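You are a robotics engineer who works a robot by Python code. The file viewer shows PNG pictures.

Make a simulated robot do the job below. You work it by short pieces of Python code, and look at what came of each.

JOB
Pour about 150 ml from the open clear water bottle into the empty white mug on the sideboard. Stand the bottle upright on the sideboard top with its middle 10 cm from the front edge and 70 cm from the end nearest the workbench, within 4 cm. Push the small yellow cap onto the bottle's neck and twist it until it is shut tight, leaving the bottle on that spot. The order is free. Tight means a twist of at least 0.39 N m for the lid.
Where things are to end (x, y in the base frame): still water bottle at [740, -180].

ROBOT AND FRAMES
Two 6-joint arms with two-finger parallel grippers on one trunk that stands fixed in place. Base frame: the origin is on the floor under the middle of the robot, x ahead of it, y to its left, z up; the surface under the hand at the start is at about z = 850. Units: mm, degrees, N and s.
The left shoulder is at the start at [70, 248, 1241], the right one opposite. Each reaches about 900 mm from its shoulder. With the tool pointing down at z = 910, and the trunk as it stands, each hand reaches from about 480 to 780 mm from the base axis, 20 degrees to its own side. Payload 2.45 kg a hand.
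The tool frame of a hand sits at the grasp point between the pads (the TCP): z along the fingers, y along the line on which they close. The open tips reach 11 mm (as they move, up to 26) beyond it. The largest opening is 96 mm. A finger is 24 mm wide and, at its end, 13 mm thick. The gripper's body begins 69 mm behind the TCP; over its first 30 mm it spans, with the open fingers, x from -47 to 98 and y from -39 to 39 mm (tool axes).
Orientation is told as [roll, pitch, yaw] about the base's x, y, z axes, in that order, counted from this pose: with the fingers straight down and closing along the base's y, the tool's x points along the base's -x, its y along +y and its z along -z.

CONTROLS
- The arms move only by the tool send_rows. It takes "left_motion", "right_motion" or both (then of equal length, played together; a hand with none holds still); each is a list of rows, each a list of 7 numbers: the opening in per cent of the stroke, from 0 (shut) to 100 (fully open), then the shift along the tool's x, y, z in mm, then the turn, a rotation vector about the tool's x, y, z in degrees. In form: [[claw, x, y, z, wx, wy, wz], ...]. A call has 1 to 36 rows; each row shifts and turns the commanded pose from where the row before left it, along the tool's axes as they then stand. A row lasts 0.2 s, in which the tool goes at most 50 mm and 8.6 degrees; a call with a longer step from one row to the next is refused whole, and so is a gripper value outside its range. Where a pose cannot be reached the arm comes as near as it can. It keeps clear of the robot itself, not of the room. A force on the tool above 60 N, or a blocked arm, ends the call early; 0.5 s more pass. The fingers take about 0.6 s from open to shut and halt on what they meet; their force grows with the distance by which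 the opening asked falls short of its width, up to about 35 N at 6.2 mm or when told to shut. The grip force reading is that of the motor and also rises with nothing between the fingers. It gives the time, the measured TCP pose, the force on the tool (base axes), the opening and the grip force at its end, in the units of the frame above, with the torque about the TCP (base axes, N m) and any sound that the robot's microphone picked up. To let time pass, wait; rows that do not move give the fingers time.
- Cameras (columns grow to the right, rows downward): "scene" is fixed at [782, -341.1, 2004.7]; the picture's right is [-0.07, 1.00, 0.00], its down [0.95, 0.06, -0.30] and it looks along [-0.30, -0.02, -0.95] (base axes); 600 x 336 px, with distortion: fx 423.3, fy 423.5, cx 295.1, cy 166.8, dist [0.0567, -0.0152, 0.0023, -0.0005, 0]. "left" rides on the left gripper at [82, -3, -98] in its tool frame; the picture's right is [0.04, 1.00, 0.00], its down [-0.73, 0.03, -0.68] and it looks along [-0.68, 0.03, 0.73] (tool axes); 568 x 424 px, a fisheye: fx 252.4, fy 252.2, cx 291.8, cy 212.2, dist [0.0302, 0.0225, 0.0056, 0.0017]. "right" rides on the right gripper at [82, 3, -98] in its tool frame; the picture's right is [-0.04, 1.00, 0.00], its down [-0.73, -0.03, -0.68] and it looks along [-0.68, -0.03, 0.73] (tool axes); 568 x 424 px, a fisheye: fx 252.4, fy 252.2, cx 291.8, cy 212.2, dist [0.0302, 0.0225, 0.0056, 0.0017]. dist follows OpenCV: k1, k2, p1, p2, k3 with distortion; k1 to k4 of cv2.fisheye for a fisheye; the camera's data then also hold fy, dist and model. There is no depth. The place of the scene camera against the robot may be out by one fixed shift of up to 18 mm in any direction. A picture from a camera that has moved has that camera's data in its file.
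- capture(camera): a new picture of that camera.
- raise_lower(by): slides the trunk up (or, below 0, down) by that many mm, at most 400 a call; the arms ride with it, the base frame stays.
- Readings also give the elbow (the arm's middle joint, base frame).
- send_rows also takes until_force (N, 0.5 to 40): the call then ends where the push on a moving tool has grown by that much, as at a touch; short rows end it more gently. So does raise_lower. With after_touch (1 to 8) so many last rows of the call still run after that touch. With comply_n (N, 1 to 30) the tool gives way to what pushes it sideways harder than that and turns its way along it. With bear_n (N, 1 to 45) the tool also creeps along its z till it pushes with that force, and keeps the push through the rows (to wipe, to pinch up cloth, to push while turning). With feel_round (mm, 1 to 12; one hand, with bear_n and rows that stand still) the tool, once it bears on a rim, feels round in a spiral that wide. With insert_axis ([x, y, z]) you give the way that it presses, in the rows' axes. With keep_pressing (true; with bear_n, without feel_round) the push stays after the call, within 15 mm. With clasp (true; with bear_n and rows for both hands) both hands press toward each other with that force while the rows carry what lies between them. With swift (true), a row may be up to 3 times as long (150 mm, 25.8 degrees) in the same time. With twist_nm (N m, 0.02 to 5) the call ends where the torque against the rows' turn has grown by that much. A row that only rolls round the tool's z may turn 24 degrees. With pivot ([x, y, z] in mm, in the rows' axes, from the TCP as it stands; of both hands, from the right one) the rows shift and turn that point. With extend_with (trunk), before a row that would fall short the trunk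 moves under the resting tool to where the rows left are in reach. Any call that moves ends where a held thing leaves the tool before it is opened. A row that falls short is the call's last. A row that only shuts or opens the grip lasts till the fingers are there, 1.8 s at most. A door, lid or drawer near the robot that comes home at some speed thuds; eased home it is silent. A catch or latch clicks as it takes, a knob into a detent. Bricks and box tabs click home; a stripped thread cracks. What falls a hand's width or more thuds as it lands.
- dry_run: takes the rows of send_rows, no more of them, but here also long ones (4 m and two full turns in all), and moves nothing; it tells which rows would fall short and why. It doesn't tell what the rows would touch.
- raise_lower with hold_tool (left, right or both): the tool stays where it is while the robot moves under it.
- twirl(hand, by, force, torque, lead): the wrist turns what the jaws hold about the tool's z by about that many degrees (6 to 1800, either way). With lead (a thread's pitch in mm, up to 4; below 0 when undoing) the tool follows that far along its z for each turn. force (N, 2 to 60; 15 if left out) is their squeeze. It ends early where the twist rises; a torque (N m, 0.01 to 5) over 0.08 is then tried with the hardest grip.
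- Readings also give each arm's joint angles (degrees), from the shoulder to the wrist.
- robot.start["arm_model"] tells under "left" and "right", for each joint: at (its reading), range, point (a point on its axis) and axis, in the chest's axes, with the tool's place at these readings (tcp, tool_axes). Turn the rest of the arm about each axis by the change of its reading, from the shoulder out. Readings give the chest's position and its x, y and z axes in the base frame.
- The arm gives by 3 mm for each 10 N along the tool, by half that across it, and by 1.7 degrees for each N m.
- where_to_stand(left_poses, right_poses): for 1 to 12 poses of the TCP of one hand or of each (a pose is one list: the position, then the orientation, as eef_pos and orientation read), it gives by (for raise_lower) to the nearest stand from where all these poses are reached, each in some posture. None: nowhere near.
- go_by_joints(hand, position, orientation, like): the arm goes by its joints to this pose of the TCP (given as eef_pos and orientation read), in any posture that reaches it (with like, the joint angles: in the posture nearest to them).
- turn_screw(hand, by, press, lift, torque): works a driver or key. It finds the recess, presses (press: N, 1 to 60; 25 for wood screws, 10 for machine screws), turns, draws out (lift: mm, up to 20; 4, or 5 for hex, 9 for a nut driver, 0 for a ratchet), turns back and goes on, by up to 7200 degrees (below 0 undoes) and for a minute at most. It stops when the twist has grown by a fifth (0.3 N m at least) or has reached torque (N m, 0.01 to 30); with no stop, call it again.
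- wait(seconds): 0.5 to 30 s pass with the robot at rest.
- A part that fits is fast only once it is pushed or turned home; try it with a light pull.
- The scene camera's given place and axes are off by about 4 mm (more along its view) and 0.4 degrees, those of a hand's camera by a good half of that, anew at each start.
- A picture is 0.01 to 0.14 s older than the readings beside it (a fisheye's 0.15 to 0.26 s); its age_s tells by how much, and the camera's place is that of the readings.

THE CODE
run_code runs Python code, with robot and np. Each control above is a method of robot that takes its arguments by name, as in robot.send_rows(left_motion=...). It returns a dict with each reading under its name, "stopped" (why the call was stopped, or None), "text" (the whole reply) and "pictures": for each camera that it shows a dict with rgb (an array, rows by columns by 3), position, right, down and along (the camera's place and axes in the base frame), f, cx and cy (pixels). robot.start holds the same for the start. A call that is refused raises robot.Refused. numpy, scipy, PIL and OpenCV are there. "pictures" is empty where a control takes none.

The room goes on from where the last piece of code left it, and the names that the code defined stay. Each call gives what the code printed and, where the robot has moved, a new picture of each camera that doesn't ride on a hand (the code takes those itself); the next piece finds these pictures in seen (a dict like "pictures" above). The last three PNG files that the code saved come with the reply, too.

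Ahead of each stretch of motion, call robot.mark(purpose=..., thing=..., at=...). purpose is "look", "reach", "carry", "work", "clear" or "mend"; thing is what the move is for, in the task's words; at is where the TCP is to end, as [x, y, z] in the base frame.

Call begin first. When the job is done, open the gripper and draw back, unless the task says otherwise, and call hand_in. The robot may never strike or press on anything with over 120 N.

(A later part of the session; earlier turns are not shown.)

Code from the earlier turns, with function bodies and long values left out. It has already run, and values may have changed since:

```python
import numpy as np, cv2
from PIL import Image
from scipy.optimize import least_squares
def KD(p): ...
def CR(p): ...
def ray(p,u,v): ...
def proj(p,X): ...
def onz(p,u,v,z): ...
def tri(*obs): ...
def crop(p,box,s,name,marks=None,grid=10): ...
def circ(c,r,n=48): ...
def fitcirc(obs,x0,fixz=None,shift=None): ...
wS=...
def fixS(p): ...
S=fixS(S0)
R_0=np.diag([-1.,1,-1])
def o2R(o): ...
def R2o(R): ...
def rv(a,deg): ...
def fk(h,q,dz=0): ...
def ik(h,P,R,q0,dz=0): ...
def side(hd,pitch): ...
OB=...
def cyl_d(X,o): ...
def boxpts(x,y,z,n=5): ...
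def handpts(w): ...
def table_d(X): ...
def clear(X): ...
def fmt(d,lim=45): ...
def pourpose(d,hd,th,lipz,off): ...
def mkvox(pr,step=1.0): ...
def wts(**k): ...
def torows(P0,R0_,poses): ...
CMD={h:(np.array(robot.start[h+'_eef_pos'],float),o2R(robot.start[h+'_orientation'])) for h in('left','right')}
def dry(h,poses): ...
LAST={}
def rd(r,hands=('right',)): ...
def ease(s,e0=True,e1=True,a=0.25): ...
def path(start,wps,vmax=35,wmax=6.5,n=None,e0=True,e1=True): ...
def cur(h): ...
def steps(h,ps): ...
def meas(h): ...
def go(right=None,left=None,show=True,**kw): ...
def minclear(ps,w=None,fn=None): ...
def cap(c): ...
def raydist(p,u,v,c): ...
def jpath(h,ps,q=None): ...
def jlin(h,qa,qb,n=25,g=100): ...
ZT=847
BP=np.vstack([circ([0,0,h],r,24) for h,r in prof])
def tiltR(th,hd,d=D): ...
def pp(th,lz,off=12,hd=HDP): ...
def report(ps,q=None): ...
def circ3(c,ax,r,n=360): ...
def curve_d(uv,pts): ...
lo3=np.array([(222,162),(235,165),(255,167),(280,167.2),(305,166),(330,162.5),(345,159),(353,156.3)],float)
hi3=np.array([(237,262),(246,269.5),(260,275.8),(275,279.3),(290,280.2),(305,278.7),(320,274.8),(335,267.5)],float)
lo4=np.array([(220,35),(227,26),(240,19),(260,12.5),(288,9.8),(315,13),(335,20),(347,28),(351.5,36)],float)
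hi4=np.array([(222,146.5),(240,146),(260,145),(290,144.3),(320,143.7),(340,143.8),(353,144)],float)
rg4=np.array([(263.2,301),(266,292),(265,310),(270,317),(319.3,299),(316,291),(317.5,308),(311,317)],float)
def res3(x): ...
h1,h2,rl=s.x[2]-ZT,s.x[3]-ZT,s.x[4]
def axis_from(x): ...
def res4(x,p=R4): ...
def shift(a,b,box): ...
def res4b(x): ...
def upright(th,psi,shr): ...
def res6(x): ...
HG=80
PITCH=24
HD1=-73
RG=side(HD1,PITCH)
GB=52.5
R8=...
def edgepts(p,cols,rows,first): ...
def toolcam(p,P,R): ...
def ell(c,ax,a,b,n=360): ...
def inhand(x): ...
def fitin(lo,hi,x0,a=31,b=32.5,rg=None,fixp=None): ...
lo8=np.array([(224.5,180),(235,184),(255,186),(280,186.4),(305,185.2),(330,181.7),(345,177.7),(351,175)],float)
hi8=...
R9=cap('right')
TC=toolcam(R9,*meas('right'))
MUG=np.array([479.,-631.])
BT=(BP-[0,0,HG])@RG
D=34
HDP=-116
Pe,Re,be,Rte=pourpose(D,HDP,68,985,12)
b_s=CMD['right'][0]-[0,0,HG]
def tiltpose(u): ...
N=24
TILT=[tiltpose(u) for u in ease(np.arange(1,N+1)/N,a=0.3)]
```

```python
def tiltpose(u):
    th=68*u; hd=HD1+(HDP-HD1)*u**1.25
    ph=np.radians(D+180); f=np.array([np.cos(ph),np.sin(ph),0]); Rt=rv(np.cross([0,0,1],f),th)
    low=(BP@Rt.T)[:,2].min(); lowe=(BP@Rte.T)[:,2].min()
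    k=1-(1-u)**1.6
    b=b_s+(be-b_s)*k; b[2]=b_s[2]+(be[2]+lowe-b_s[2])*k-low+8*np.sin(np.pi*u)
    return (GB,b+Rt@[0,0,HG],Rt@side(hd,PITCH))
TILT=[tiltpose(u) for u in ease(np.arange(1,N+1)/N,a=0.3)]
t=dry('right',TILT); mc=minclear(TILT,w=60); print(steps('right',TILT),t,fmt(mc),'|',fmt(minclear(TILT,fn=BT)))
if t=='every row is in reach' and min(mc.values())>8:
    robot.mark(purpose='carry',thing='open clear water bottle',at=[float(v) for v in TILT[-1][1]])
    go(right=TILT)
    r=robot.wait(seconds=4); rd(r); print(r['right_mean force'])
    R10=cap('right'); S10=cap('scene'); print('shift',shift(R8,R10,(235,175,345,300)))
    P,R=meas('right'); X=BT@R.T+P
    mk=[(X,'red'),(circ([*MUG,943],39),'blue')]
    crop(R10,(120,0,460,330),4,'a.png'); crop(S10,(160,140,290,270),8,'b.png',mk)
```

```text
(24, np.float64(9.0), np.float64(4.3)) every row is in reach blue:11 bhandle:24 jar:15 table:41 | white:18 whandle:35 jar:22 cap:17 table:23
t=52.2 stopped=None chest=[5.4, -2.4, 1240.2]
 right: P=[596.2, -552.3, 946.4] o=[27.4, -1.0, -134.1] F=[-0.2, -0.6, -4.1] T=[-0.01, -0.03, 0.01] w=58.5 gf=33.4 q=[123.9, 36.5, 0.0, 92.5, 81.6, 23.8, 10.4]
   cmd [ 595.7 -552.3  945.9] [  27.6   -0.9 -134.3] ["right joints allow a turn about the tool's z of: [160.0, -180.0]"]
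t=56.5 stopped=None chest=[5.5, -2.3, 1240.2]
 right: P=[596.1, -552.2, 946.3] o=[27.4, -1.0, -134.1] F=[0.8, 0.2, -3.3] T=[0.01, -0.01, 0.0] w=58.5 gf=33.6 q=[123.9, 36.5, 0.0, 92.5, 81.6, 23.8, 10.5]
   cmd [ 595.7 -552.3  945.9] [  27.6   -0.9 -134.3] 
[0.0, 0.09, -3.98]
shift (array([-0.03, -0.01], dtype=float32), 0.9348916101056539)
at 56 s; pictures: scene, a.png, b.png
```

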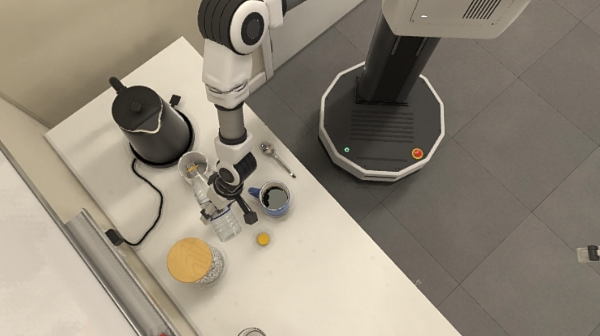

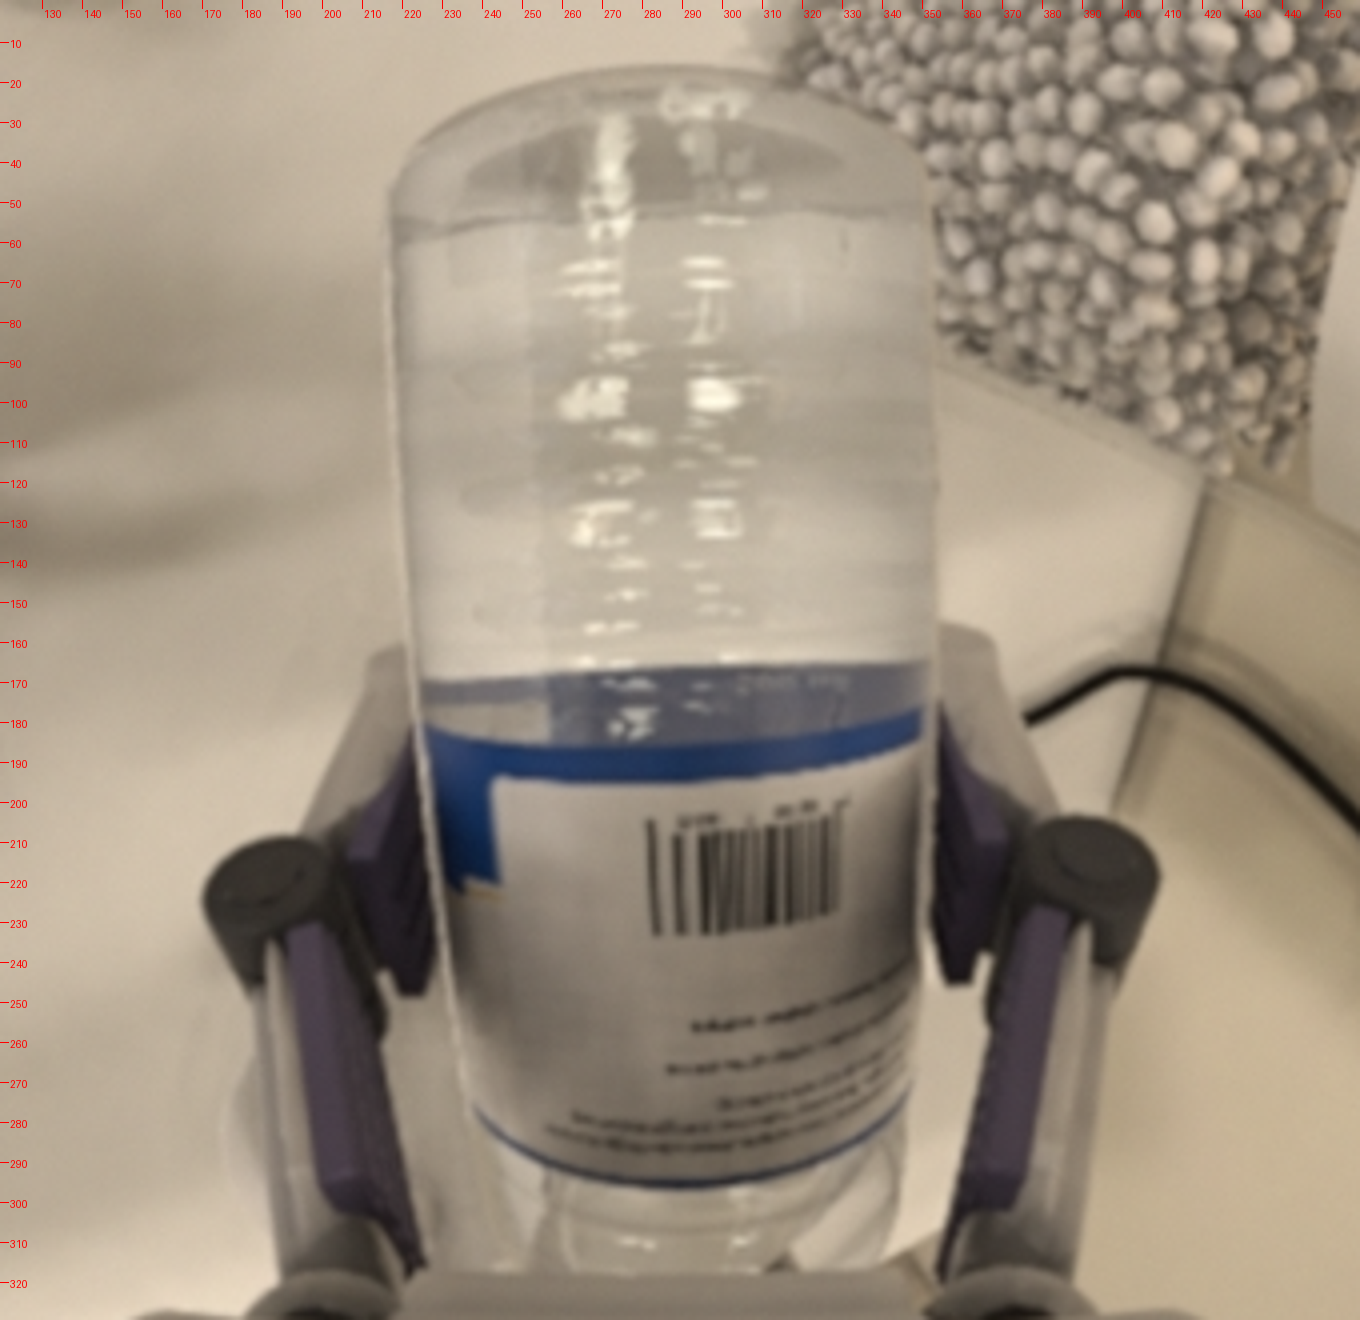

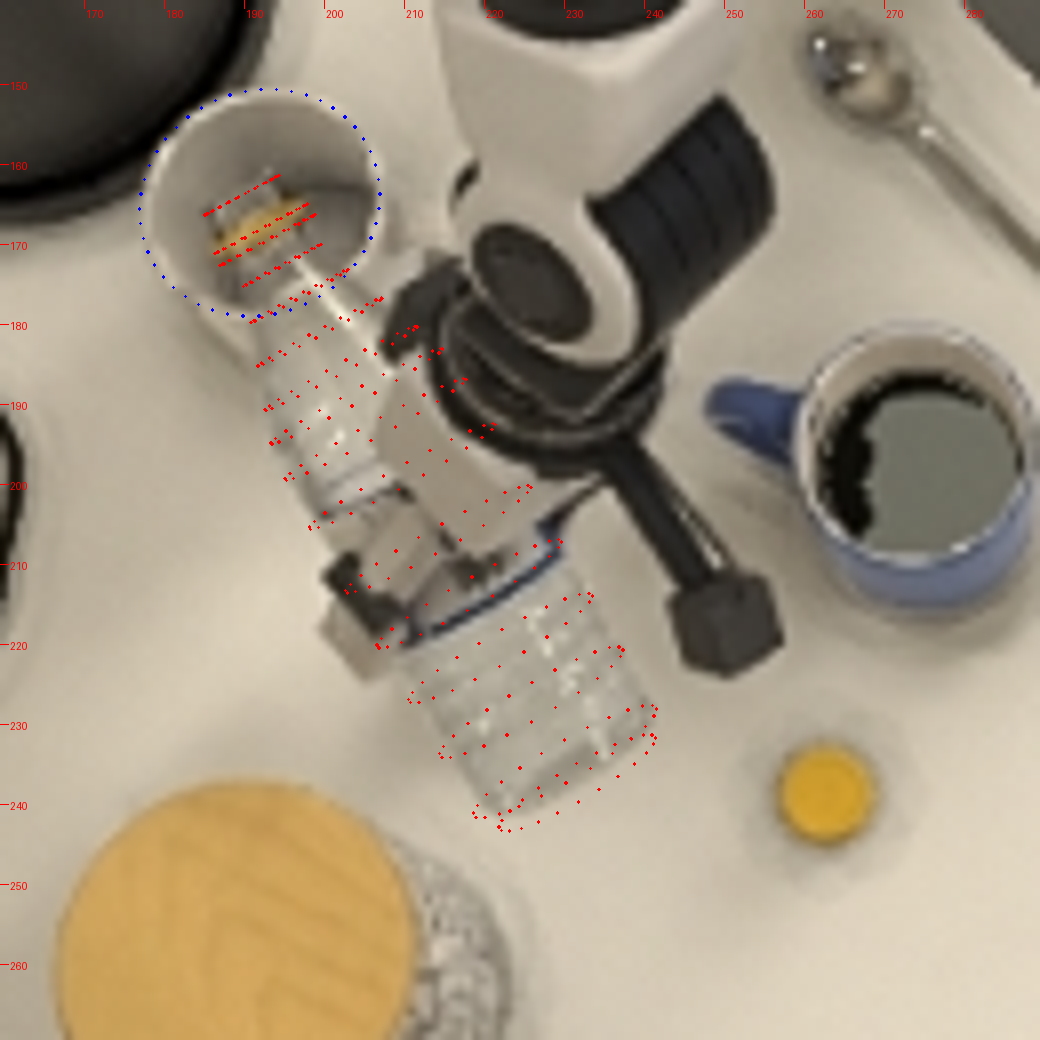

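```python
base=[]
for i in range(5):
    r=robot.wait(seconds=1); base.append(r['right_mean force']); print(r['t'],r['right_mean force'],r['left_mean force'])
print(np.mean(base,0),np.std(base,0))
inner=[(0,26),(8,31.3),(128,31.2),(140,29.8),(152,26),(165,21.2),(178,16.5),(189,12.5),(195,11),(214,11)]
H,X,Wv=mkvox(inner)
def vol(th,head=0):
    t=np.radians(th); Z=H*np.cos(t)-X*np.sin(t); return Wv[Z<214*np.cos(t)-11*np.sin(t)+head].sum()
print('V0',Wv[H<138.5].sum(),[(th,round(vol(th)),round(vol(th,4))) for th in range(72,90,2)])
```

```text
57.5 [0.11, 0.1, -4.14] [-0.03, -0.29, -0.02]
58.5 [0.54, -0.04, -4.38] [0.05, -0.1, -0.22]
59.5 [0.39, 0.12, -4.07] [-0.2, 0.16, 0.09]
60.5 [0.17, 0.11, -3.96] [0.15, -0.05, 0.22]
61.5 [-0.25, 0.11, -4.01] [-0.05, 0.0, 0.03]
[ 0.19  0.08 -4.11] [0.27 0.06 0.15]
V0 415.98001672314206 [(72, 456, 474), (74, 442, 463), (76, 423, 448), (78, 396, 428), (80, 360, 398), (82, 317, 359), (84, 272, 315), (86, 225, 269), (88, 178, 222)]
at 61 s; pictures: scene
```

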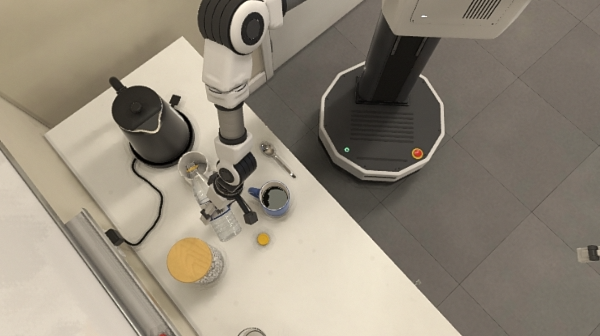

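```python
r=robot.wait(seconds=6); W0=-(6*r['right_mean force'][2]+5*(-4.11)+4*(-3.98))/15; print('W0',r['right_mean force'],W0); tnow=r['t']
ths=np.arange(64,92.1,1.0); heads=np.arange(-6,24.1,1.0)
VT=np.array([[vol(a,h) for h in heads] for a in ths])
from scipy.interpolate import RegularGridInterpolator
Vg=np.arange(150,460,2.0); HT=RegularGridInterpolator((ths,Vg),np.array([np.interp(Vg,VT[i],heads) for i in range(len(ths))]),bounds_error=False,fill_value=None)
hh=np.linspace(0,24,97); zz=np.linspace(0,22,221)
Qh=np.array([0.6*np.sum(2*np.sqrt(np.clip(121-(zz-11)**2,0,None))*np.sqrt(2*9810*np.clip(h-zz,0,None)))*0.1/1000 for h in hh])
rng=np.random.default_rng(0); NP=1500
PF=dict(d=rng.normal(0,1.1,NP),c=np.exp(rng.normal(0.1,0.6,NP)),w=rng.normal(W0,0.045,NP),V=np.full(NP,416.),lw=np.zeros(NP),t=tnow)
KN=[(tnow,68.)]
def adv(t1,meas_=None):
    acc=np.zeros(NP);n=0
    while PF['t']<t1-1e-6:
        th=np.interp(PF['t'],*np.array(KN).T); h=HT(np.c_[th+PF['d'],PF['V']])
        PF['V']=PF['V']-PF['c']*np.interp(h,hh,Qh)*0.1; PF['t']+=0.1
        if meas_ and PF['t']>t1-meas_[1]: acc+=PF['V'];n+=1
    if meas_:
        pred=PF['w']-(416-acc/n)*0.00981; PF['lw']+=-0.5*((pred-meas_[0])/(0.16/np.sqrt(meas_[1])))**2
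def est():
    w=np.exp(PF['lw']-PF['lw'].max()); w/=w.sum(); p=416-PF['V']; m=w@p
    q=PF['c']*np.interp(HT(np.c_[KN[-1][1]+PF['d'],PF['V']]),hh,Qh)
    return m,np.sqrt(w@(p-m)**2),w@q
def lipz(th): return np.interp(th,[68,72,77,82,90],[985,976,969,967,967])
def tilt_to(angs):
    global tnow
    ps=[pp(a,lipz(a),12,HDP) for a in angs]; r=go(right=ps,show=False); t0=r['t']-0.2*len(angs)-0.3
    KN.append((max(t0,KN[-1][0]+.01),KN[-1][1]))
    for i,a in enumerate(angs): KN.append((KN[-1][0]+0.2,a))
    tnow=r['t']; adv(tnow); return r
LOG=[]
def weigh(s):
    global tnow
    r=robot.wait(seconds=s); tnow=r['t']; w=-r['right_mean force'][2]; adv(tnow,(w,s)); e=est()
    LOG.append((tnow,KN[-1][1],w)); print(f"t={tnow} tilt={KN[-1][1]} raw={(W0-w)/.00981:.0f} est={e[0]:.0f}+-{e[1]:.0f} flow={e[2]:.1f}",[l for l in r['text'].split('\n') if 'sound' in l or 'hear' in l]); return e
robot.mark(purpose='work',thing='pour water from the bottle into the white mug',at=[float(v) for v in pp(84,967,12,HDP)[1]])
r=tilt_to([69,71,73,75,77,78.7,80.2,81.4,82.4,83]); print(r['t'],r['stopped'],r['right_contact_force'])
S11=cap('scene'); e=weigh(1); e=weigh(1); th=83.; S12=None
for k in range(12):
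    if e[0]+e[2]*0.9>=146: break
    if e[2]<9 and th<87.5:
        tilt_to([th+.3,th+.7,th+1]); th+=1
        e=est()
        if e[0]+e[2]*0.9>=146: break
    e=weigh(1)
    if S12 is None: S12=cap('scene')
r=tilt_to([th-1.5,th-4,th-6.5,th-8.5,th-9.5]); print(r['t'],est())
e=weigh(8)
S13=cap('scene')
ims=[crop(s_,(165,140,235,210),7,None) for s_ in (S11,S12 or S11,S13)]
im=Image.new('RGB',(1470,490)); [im.paste(a,(490*i,0)) for i,a in enumerate(ims)]; im.save('a.png')
```

```text
W0 [-0.01, 0.0, -4.15] 4.091333333333334
69.8 None [-0.5, -0.3, -3.6]
t=71.6 tilt=83 raw=39 est=47+-14 flow=10.6 []
t=73.0 tilt=83 raw=66 est=64+-12 flow=7.3 []
t=75.7 tilt=84.0 raw=56 est=77+-11 flow=6.8 []
t=78.8 tilt=85.0 raw=99 est=101+-10 flow=6.5 []
t=81.4 tilt=86.0 raw=127 est=125+-10 flow=7.0 []
t=84.0 tilt=87.0 raw=160 est=151+-9 flow=7.1 []
85.7 (np.float64(154.9477220522613), np.float64(9.17072713210169), np.float64(0.0))
t=94.1 tilt=77.5 raw=153 est=154+-7 flow=0.0 []
at 94 s; pictures: scene, a.png
```

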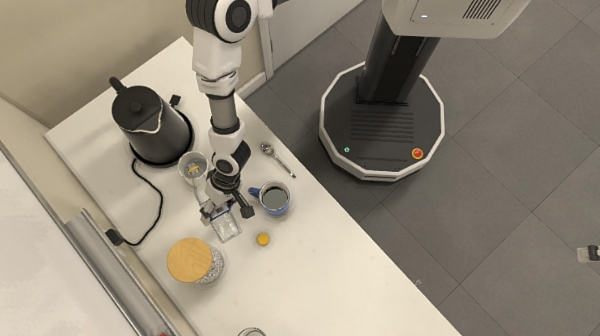

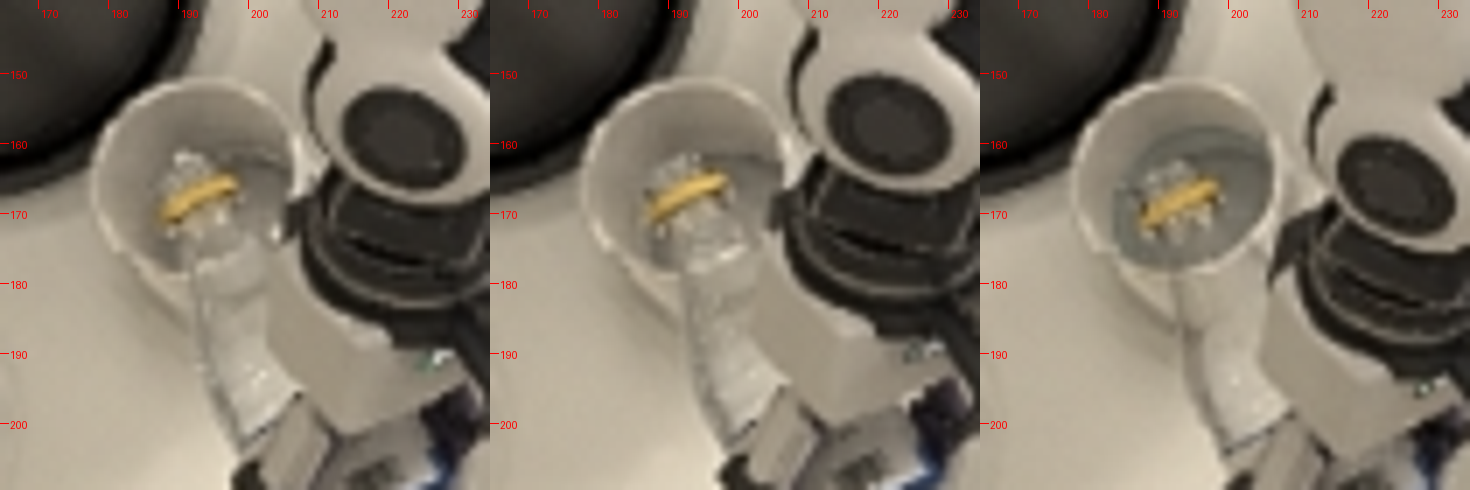

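```python
R13=cap('right'); print('shift',shift(R8,R13,(235,175,345,300)))
def avg(c,n=4):
    ps=[cap(c) for _ in range(n)]; q=dict(ps[0]); q['rgb']=np.mean([p['rgb'].astype(float) for p in ps],0).round().astype(np.uint8); return q
S13=avg('scene')
c,_=fitcirc([(S,wS)],[480,-630,943,40],943); print(c)
mk=[(circ([*c[:2],z],35.8,60),col) for z,col in((853,'red'),(890,'blue'),(943,'green'))]
a=crop(S13,(172,145,215,190),16,None,mk,grid=5); b=crop(S,(172,145,215,190),16,None,mk,grid=5)
im=Image.new('RGB',(1380,720)); im.paste(a,(0,0)); im.paste(b,(690,0)); im.save('a.png')
Image.fromarray(R13['rgb']).resize((1420,1060),Image.LANCZOS).save('b.png')
```

```text
shift (array([-0.05,  0.12], dtype=float32), 0.8687286171427631)
[ 479.55 -628.98  943.     38.37]
at 94 s; pictures: a.png, b.png
```

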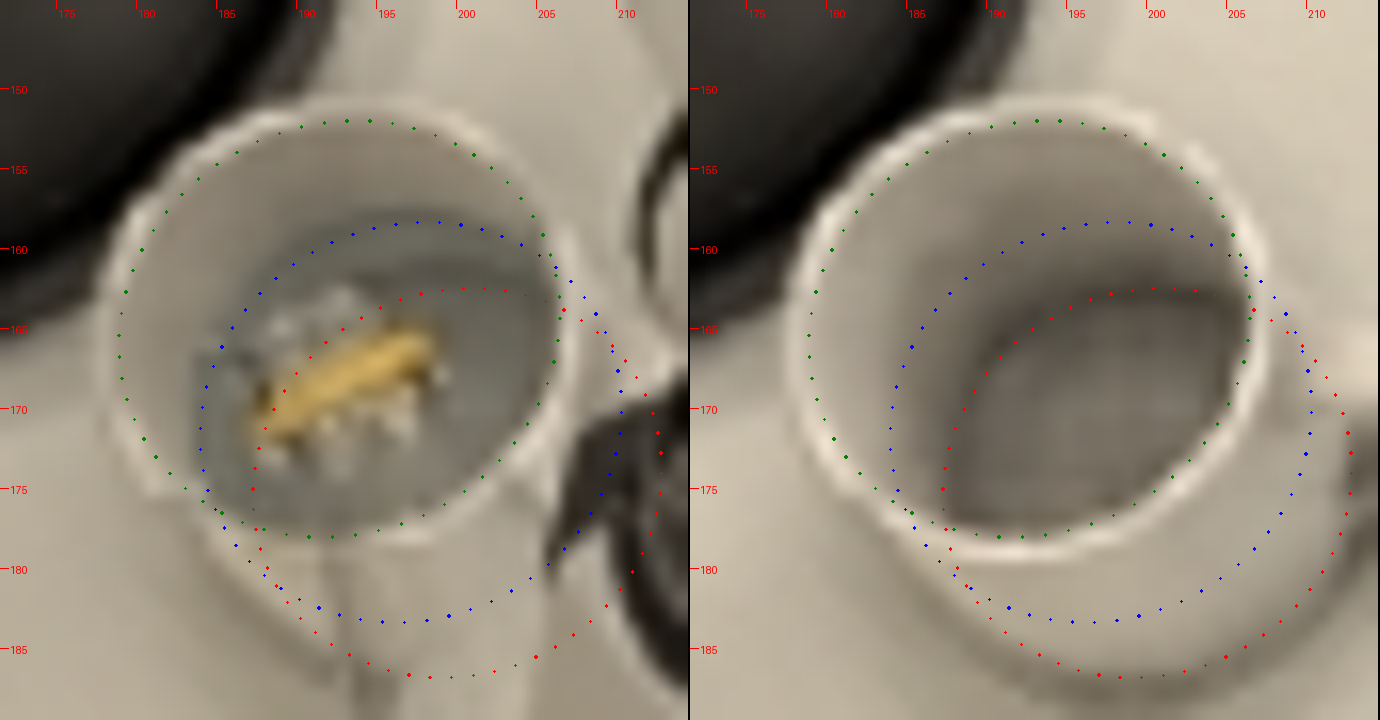

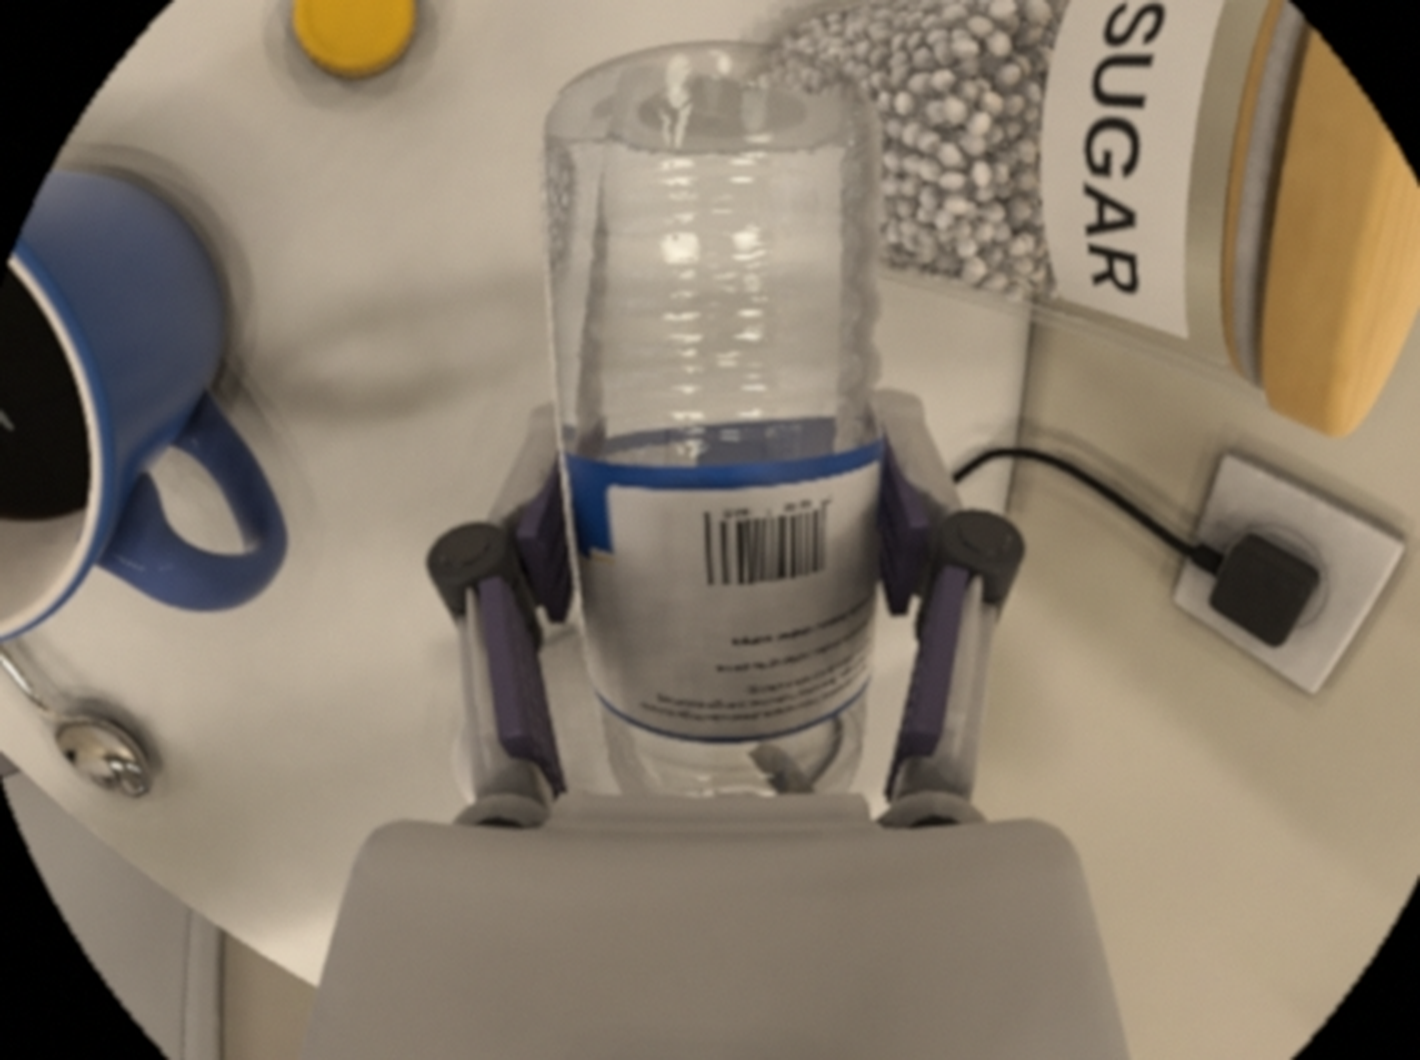

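```python
TG=np.array([736.5,-177.]); HDT=-6; RP=side(HDT,PITCH); PT=np.r_[TG,ZT+HG]
W=[pp(55,1028,20,-113),(GB,np.array([630,-505,1005.]),tiltR(27,-96)),(GB,np.array([688,-410,1000.]),tiltR(3,-60)),(GB,np.array([731,-230,968.]),side(-15,PITCH)),(GB,PT+[0,0,6],RP)]
back=path(cur('right'),W,vmax=30,wmax=6,n=36)
J=report(back[1::2]); print(steps('right',back))
print(dry('right',back))
print(dry('right',back[2::3]+[(GB,PT,RP),(100,PT,RP),(100,PT-RP[:,2]*75+[0,0,20],RP)]))
```

```text
[ 597. -551.  952.] tilt 75 [125  39   0  94  70  20  21   0] | blue:36 bhandle:23 jar:35 | b white:16 whandle:34 jar:22
[ 594. -553.  953.] tilt 69 [124  37   0  92  80  24  12   0] | blue:38 bhandle:22 jar:37 | b white:21 whandle:38 jar:23
[ 592. -555.  958.] tilt 60 [123  33   0  90  90  30   2   0] | blue:40 bhandle:23 jar:35 | b white:32 jar:25
[ 594. -553.  965.] tilt 51 [121  28   0  88  95  37  -5   0] | bhandle:25 jar:32 | b jar:27
[ 604. -540.  982.] tilt 42 [120  22   0  86  97  44 -10   0] | bhandle:33 jar:30 | b jar:29
[ 619. -520. 1000.] tilt 33 [118  17   0  84  98  50 -14   0] | jar:27 | b jar:34
[ 633. -501. 1005.] tilt 25 [116  12   0  83  95  53 -17   0] | jar:29 | b 
[ 647. -482. 1004.] tilt 18 [114   8   0  82  91  56 -20   0] | blue:40 | b 
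[ 661. -460. 1003.] tilt 12 [113   5   0  83  86  57 -22   0] | blue:40 | b 
[ 676. -437. 1002.] tilt 7 [112   2   0  84  80  57 -24   0] |  | b 
[ 688. -410. 1000.] tilt 3 [112   0   0  87  72  55 -23   0] |  | b 
[ 700. -376.  997.] tilt 1 [113  -2   0  90  62  53 -20   0] |  | b 
[ 711. -336.  991.] tilt 0 [113  -4   0  93  51  51 -16   0] |  | b 
[ 720. -292.  984.] tilt 0 [112  -7   0  94  40  50 -11   0] |  | b 
[ 728. -248.  973.] tilt 0 [111  -9   0  94  31  50  -6   0] |  | b 
[ 733. -212.  959.] tilt 0 [109 -11   0  92  25  49  -4   0] |  | b table:32
[ 736. -188.  941.] tilt 0 [106 -12   0  90  22  50  -3   0] | table:32 | b table:14
[ 736. -177.  933.] tilt 0 [105 -13   0  89  20  50  -3   0] | table:24 | b table:6
(36, np.float64(23.2), np.float64(5.5))
every row is in reach
every row is in reach
at 94 s; pictures: scene
```

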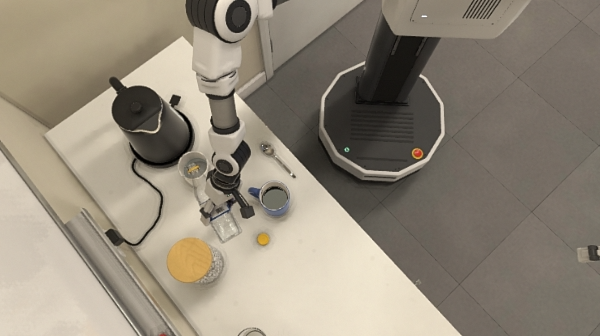

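```python
robot.mark(purpose='carry',thing='open clear water bottle',at=[float(v) for v in PT])
r=go(right=back)
if not r['stopped']:
    R14=cap('right'); print('shift',shift(R8,R14,(235,175,345,300)))
    r=go(right=[(GB,PT+[0,0,6-1.5*i],RP) for i in range(1,7)],until_force=3)
    r=robot.wait(seconds=1); rd(r); print(r['right_mean force'])
    R15=cap('right'); Image.fromarray(R15['rgb']).resize((1420,1060),Image.LANCZOS).save('a.png')
```

```text
t=102.2 stopped=None chest=[6.7, -0.1, 1239.2]
 right: P=[736.6, -178.1, 933.0] o=[-0.4, -66.0, -5.6] F=[0.3, -0.5, -1.7] T=[0.02, 0.03, 0.01] w=58.5 gf=33.1 q=[106.0, -12.9, 0.0, 90.6, 19.7, 50.9, -2.0]
   cmd [ 736.5 -177.   933. ] [  0. -66.  -6.] ["right joints allow a turn about the tool's z of: [170.0, -170.0]"]
shift (array([-0.53, -0.18], dtype=float32), 0.8514221459399522)
t=103.9 stopped=stopped in row 6 (right hand): the force on the tool changed by as much as was asked; the commanded pose now lies on the row's line, as far along as the tool got chest=[7.0, -0.1, 1239.2]
 right: P=[735.7, -178.6, 927.1] o=[-0.4, -66.0, -5.6] F=[0.4, 0.8, -3.2] T=[0.0, 0.01, 0.01] w=58.5 gf=32.6 q=[105.2, -12.7, 0.0, 89.8, 19.7, 51.0, -2.2]
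   cmd [ 735.7 -178.6  927.1] [ -0.4 -66.   -5.6] ["right joints allow a turn about the tool's z of: [170.0, -170.0]", "stopped in row 6 (right hand): the force on the tool changed by as much as was asked; the commanded pose now lies on the row's line, as far along as the tool got"]
t=104.9 stopped=None chest=[6.7, -0.1, 1239.2]
 right: P=[735.6, -178.6, 927.5] o=[-0.4, -66.0, -5.6] F=[-0.1, 0.9, -1.2] T=[0.0, 0.01, 0.03] w=58.5 gf=33.3 q=[105.2, -12.7, 0.0, 89.8, 19.7, 51.0, -2.2]
   cmd [ 735.7 -178.6  927.1] [ -0.4 -66.   -5.6] 
[0.0, -0.13, -2.53]
at 105 s; pictures: scene, a.png
```

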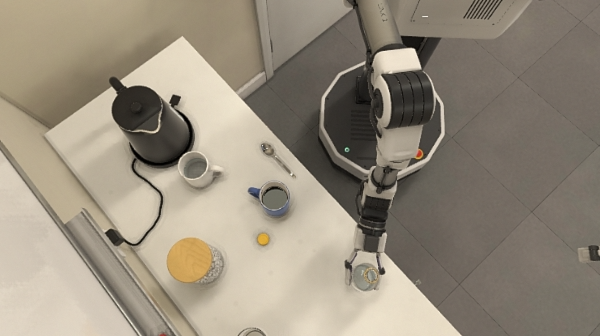

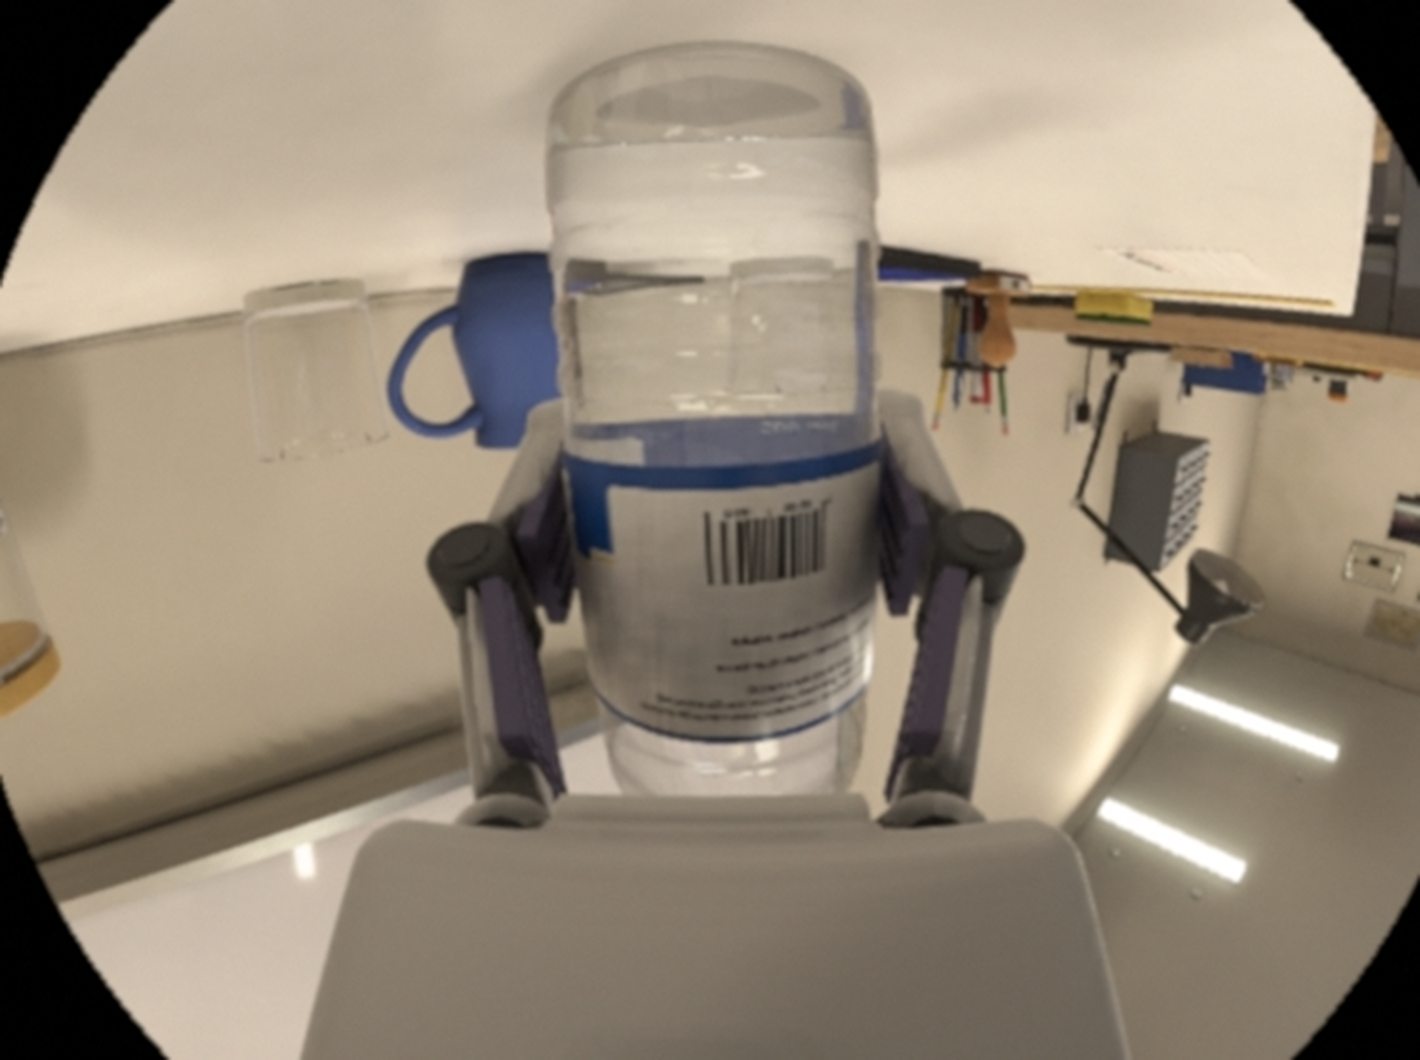

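```python
Pc,Rc=CMD['right']; B3=np.array([736.,-178.3]); OB['bottle']=(*B3,33,1062)
def handpts(w):
    tip=11+np.sqrt(55**2-(w/2-10)**2)-39.8
    P=[boxpts((-47,47),(-39,39),(-99,-69),5),boxpts((40,104),(-22,22),(-122,-69),4),boxpts((-55,55),(-55,55),(-240,-99))]
    for s in(1,-1):
        P.append(boxpts((-12,12),(s*w/2,s*(w/2+14)),(tip-42,tip),4)); P.append(boxpts((-17,17),(s*w/2,s*(w/2+26)),(-70,tip-32),4))
    return np.vstack(P)
rel=[(GB,Pc-[0,0,1.2],Rc),(70,Pc-[0,0,1.2],Rc),(88,Pc-[0,0,1.2],Rc)]
RET=Pc+np.array([-78,0,70]); RR=side(-6,34)
rel+=path(rel[-1],[(88,Pc+[-40,4,22],side(-6,26)),(66,RET,RR)],vmax=25)
print(steps('right',rel),dry('right',rel),fmt(minclear(rel[3:])))
J=jpath('right',rel); print(J[-1])
CAP=np.array([650.,-439.]); YC=78
RC=rv([0,0,1],YC)@R_0
for z in (960,990):
    qb,e=ik('right',np.r_[CAP,z],RC,[110,19,0,65,-6,-45,-90]); ps=jlin('right',J[-1][:7],qb,g=66); print(z,qb,fmt(minclear(ps),80))
for g,P,R in ps[::3]: print(P.round(),R2o(R).round(),fmt(minclear([(g,P,R)]),90))
for y in (60,70,80,90,-90): print(y,fmt(minclear([(52,np.r_[CAP,875],rv([0,0,1],y)@R_0)]),60))
```

```text
(10, np.float64(18.3), np.float64(2.6)) every row is in reach bottle:9 table:16
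[122.7  -17.17   0.   110.55  17.02  42.67   6.75   0.  ]
960 [113.39  20.79   0.    64.37 -10.9  -48.16 -89.89] blue:18 bhandle:56 jar:37 cap:73 bottle:-1 table:70
990 [116.84  20.99   0.    65.43 -12.1  -50.48 -89.13] blue:30 bhandle:66 jar:49 bottle:-1
[ 658. -179.  997.] [ -0. -56.  -6.] bottle:25
[ 674. -190.  984.] [-10. -48.   8.] bottle:10
[ 686. -207.  975.] [-15. -39.  20.] bottle:-0
[ 694. -231.  971.] [-17. -30.  31.] blue:90 bottle:3 table:88
[ 698. -261.  969.] [-17. -22.  40.] blue:72 bottle:25 table:86
[ 696. -298.  971.] [-16. -14.  50.] blue:64 bottle:53 table:88
[ 688. -341.  975.] [-12.  -8.  59.] blue:78
[ 673. -388.  981.] [-7. -3. 69.] blue:46 jar:76
[ 650. -439.  990.] [-0. -0. 78.] blue:30 bhandle:66 jar:49
60 blue:11 bhandle:44 jar:42 cap:9 table:4
70 blue:13 bhandle:47 jar:39 cap:9 table:4
80 blue:13 bhandle:50 jar:34 cap:9 table:4
90 blue:11 bhandle:50 jar:20 cap:9 table:4
-90 blue:11 bhandle:50 jar:46 cap:9 table:4
at 105 s; pictures: scene
```

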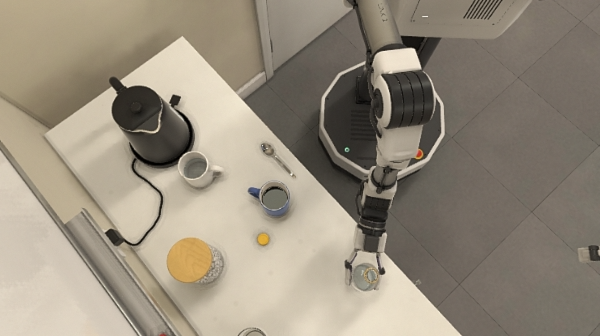

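```python
YC=75; RC=rv([0,0,1],YC)@R_0; PC1=np.r_[CAP,965.]
rel=[(GB,Pc-[0,0,1.2],Rc),(70,Pc-[0,0,1.2],Rc),(90,Pc-[0,0,1.2],Rc)]
best=[]
for RET,hd,pt in (([635,-235,1020],-3,42),([630,-260,1020],-5,45),([635,-290,1030],-5,50),([625,-240,1000],0,40)):
    RET=np.array(RET,float);RR=side(hd,pt)
    ps=rel+path(rel[-1],[(90,Pc+[-42,4,15],side(-6,25)),(85,Pc+[-88,-4,42],side(-5,31)),(58,RET,RR)],vmax=28)
    J=jpath('right',ps); qb,e=ik('right',PC1,RC,[110,19,0,65,-6,-45,-90])
    print(RET,steps('right',ps),dry('right',ps),J[:,1].min().round(),J[-1].round(),fmt(minclear(ps[3:])),'| joint',fmt(minclear(jlin('right',J[-1][:7],qb,g=58)),80))
    best.append(ps)
```

```text
[ 635. -235. 1020.] (12, np.float64(25.5), np.float64(3.4)) every row is in reach -16.0 [129.  -4.   0. 116.   5.  35.   2.   0.] bottle:10 table:15 | joint blue:22 bhandle:61 jar:42 cap:77 bottle:36
[ 630. -260. 1020.] (13, np.float64(25.6), np.float64(3.4)) every row is in reach -16.0 [130.  -0.   0. 116.   7.  31.  -2.   0.] bottle:10 table:15 | joint blue:22 bhandle:61 jar:42 cap:77 bottle:51
[ 635. -290. 1030.] (14, np.float64(28.4), np.float64(3.7)) every row is in reach -16.0 [132.   6.   0. 112.  10.  20. -12.   0.] bottle:10 table:15 | joint blue:22 bhandle:61 jar:42 cap:79 bottle:68
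[ 625. -240. 1000.] (12, np.float64(24.0), np.float64(3.3)) every row is in reach -16.0 [126.  -2.   0. 118.   1.  42.   1.   0.] bottle:10 table:15 | joint blue:22 bhandle:61 jar:42 cap:72 bottle:47 table:70
at 105 s; pictures: scene
```

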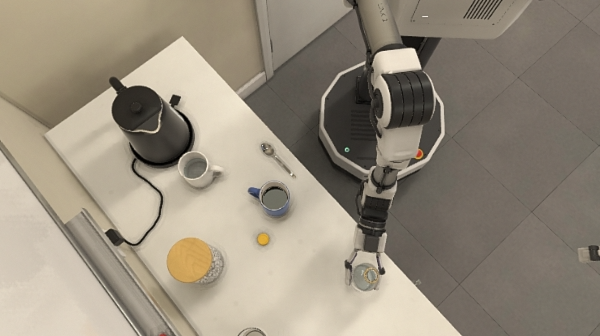

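```python
ps=best[1]
robot.mark(purpose='clear',thing='open clear water bottle',at=[float(v) for v in ps[-1][1]])
r=go(right=ps)
R16=cap('right')
qb,e=ik('right',PC1,RC,[110,19,0,65,-6,-45,-90])
mc=minclear(jlin('right',LAST['right_joint angles'],qb,g=58)); print(fmt(mc,80))
if not r['stopped'] and min(mc.values())>18:
    robot.mark(purpose='reach',thing='small yellow cap',at=[650.,-439.,875.])
    r=robot.go_by_joints(hand='right',position=[float(v) for v in PC1],orientation=[float(v) for v in R2o(RC)],like=[float(v) for v in qb])
    CMD['right']=(PC1,RC); rd(r)
    R17=cap('right'); Image.fromarray(R17['rgb']).resize((1420,1060),Image.LANCZOS).save('b.png')
Image.fromarray(R16['rgb']).resize((1136,848),Image.LANCZOS).save('a.png')
```

```text
t=109.2 stopped=None chest=[6.4, -0.4, 1238.6]
 right: P=[632.1, -259.4, 1020.0] o=[0.4, -44.6, -5.4] F=[-0.4, 0.5, 0.4] T=[0.0, 0.02, 0.02] w=55.3 gf=0.1 q=[130.9, -0.2, 0.0, 116.7, 6.6, 30.8, -1.6]
   cmd [ 630. -260. 1020.] [  0. -45.  -5.] ["right joints allow a turn about the tool's z of: [170.0, -170.0]"]
blue:22 bhandle:61 jar:42 cap:78 bottle:53
t=112.2 stopped=None chest=[6.2, 0.2, 1240.2]
 right: P=[650.9, -438.3, 965.0] o=[0.2, -0.1, 74.9] F=[-0.8, -0.2, -0.4] T=[0.0, 0.02, -0.01] w=55.3 gf=0.1 q=[115.4, 21.1, 0.0, 66.9, -12.1, -47.5, -86.0]
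   cmd [ 650. -439.  965.] [ 0.  0. 75.]
at 112 s; pictures: scene, b.png, a.png
```

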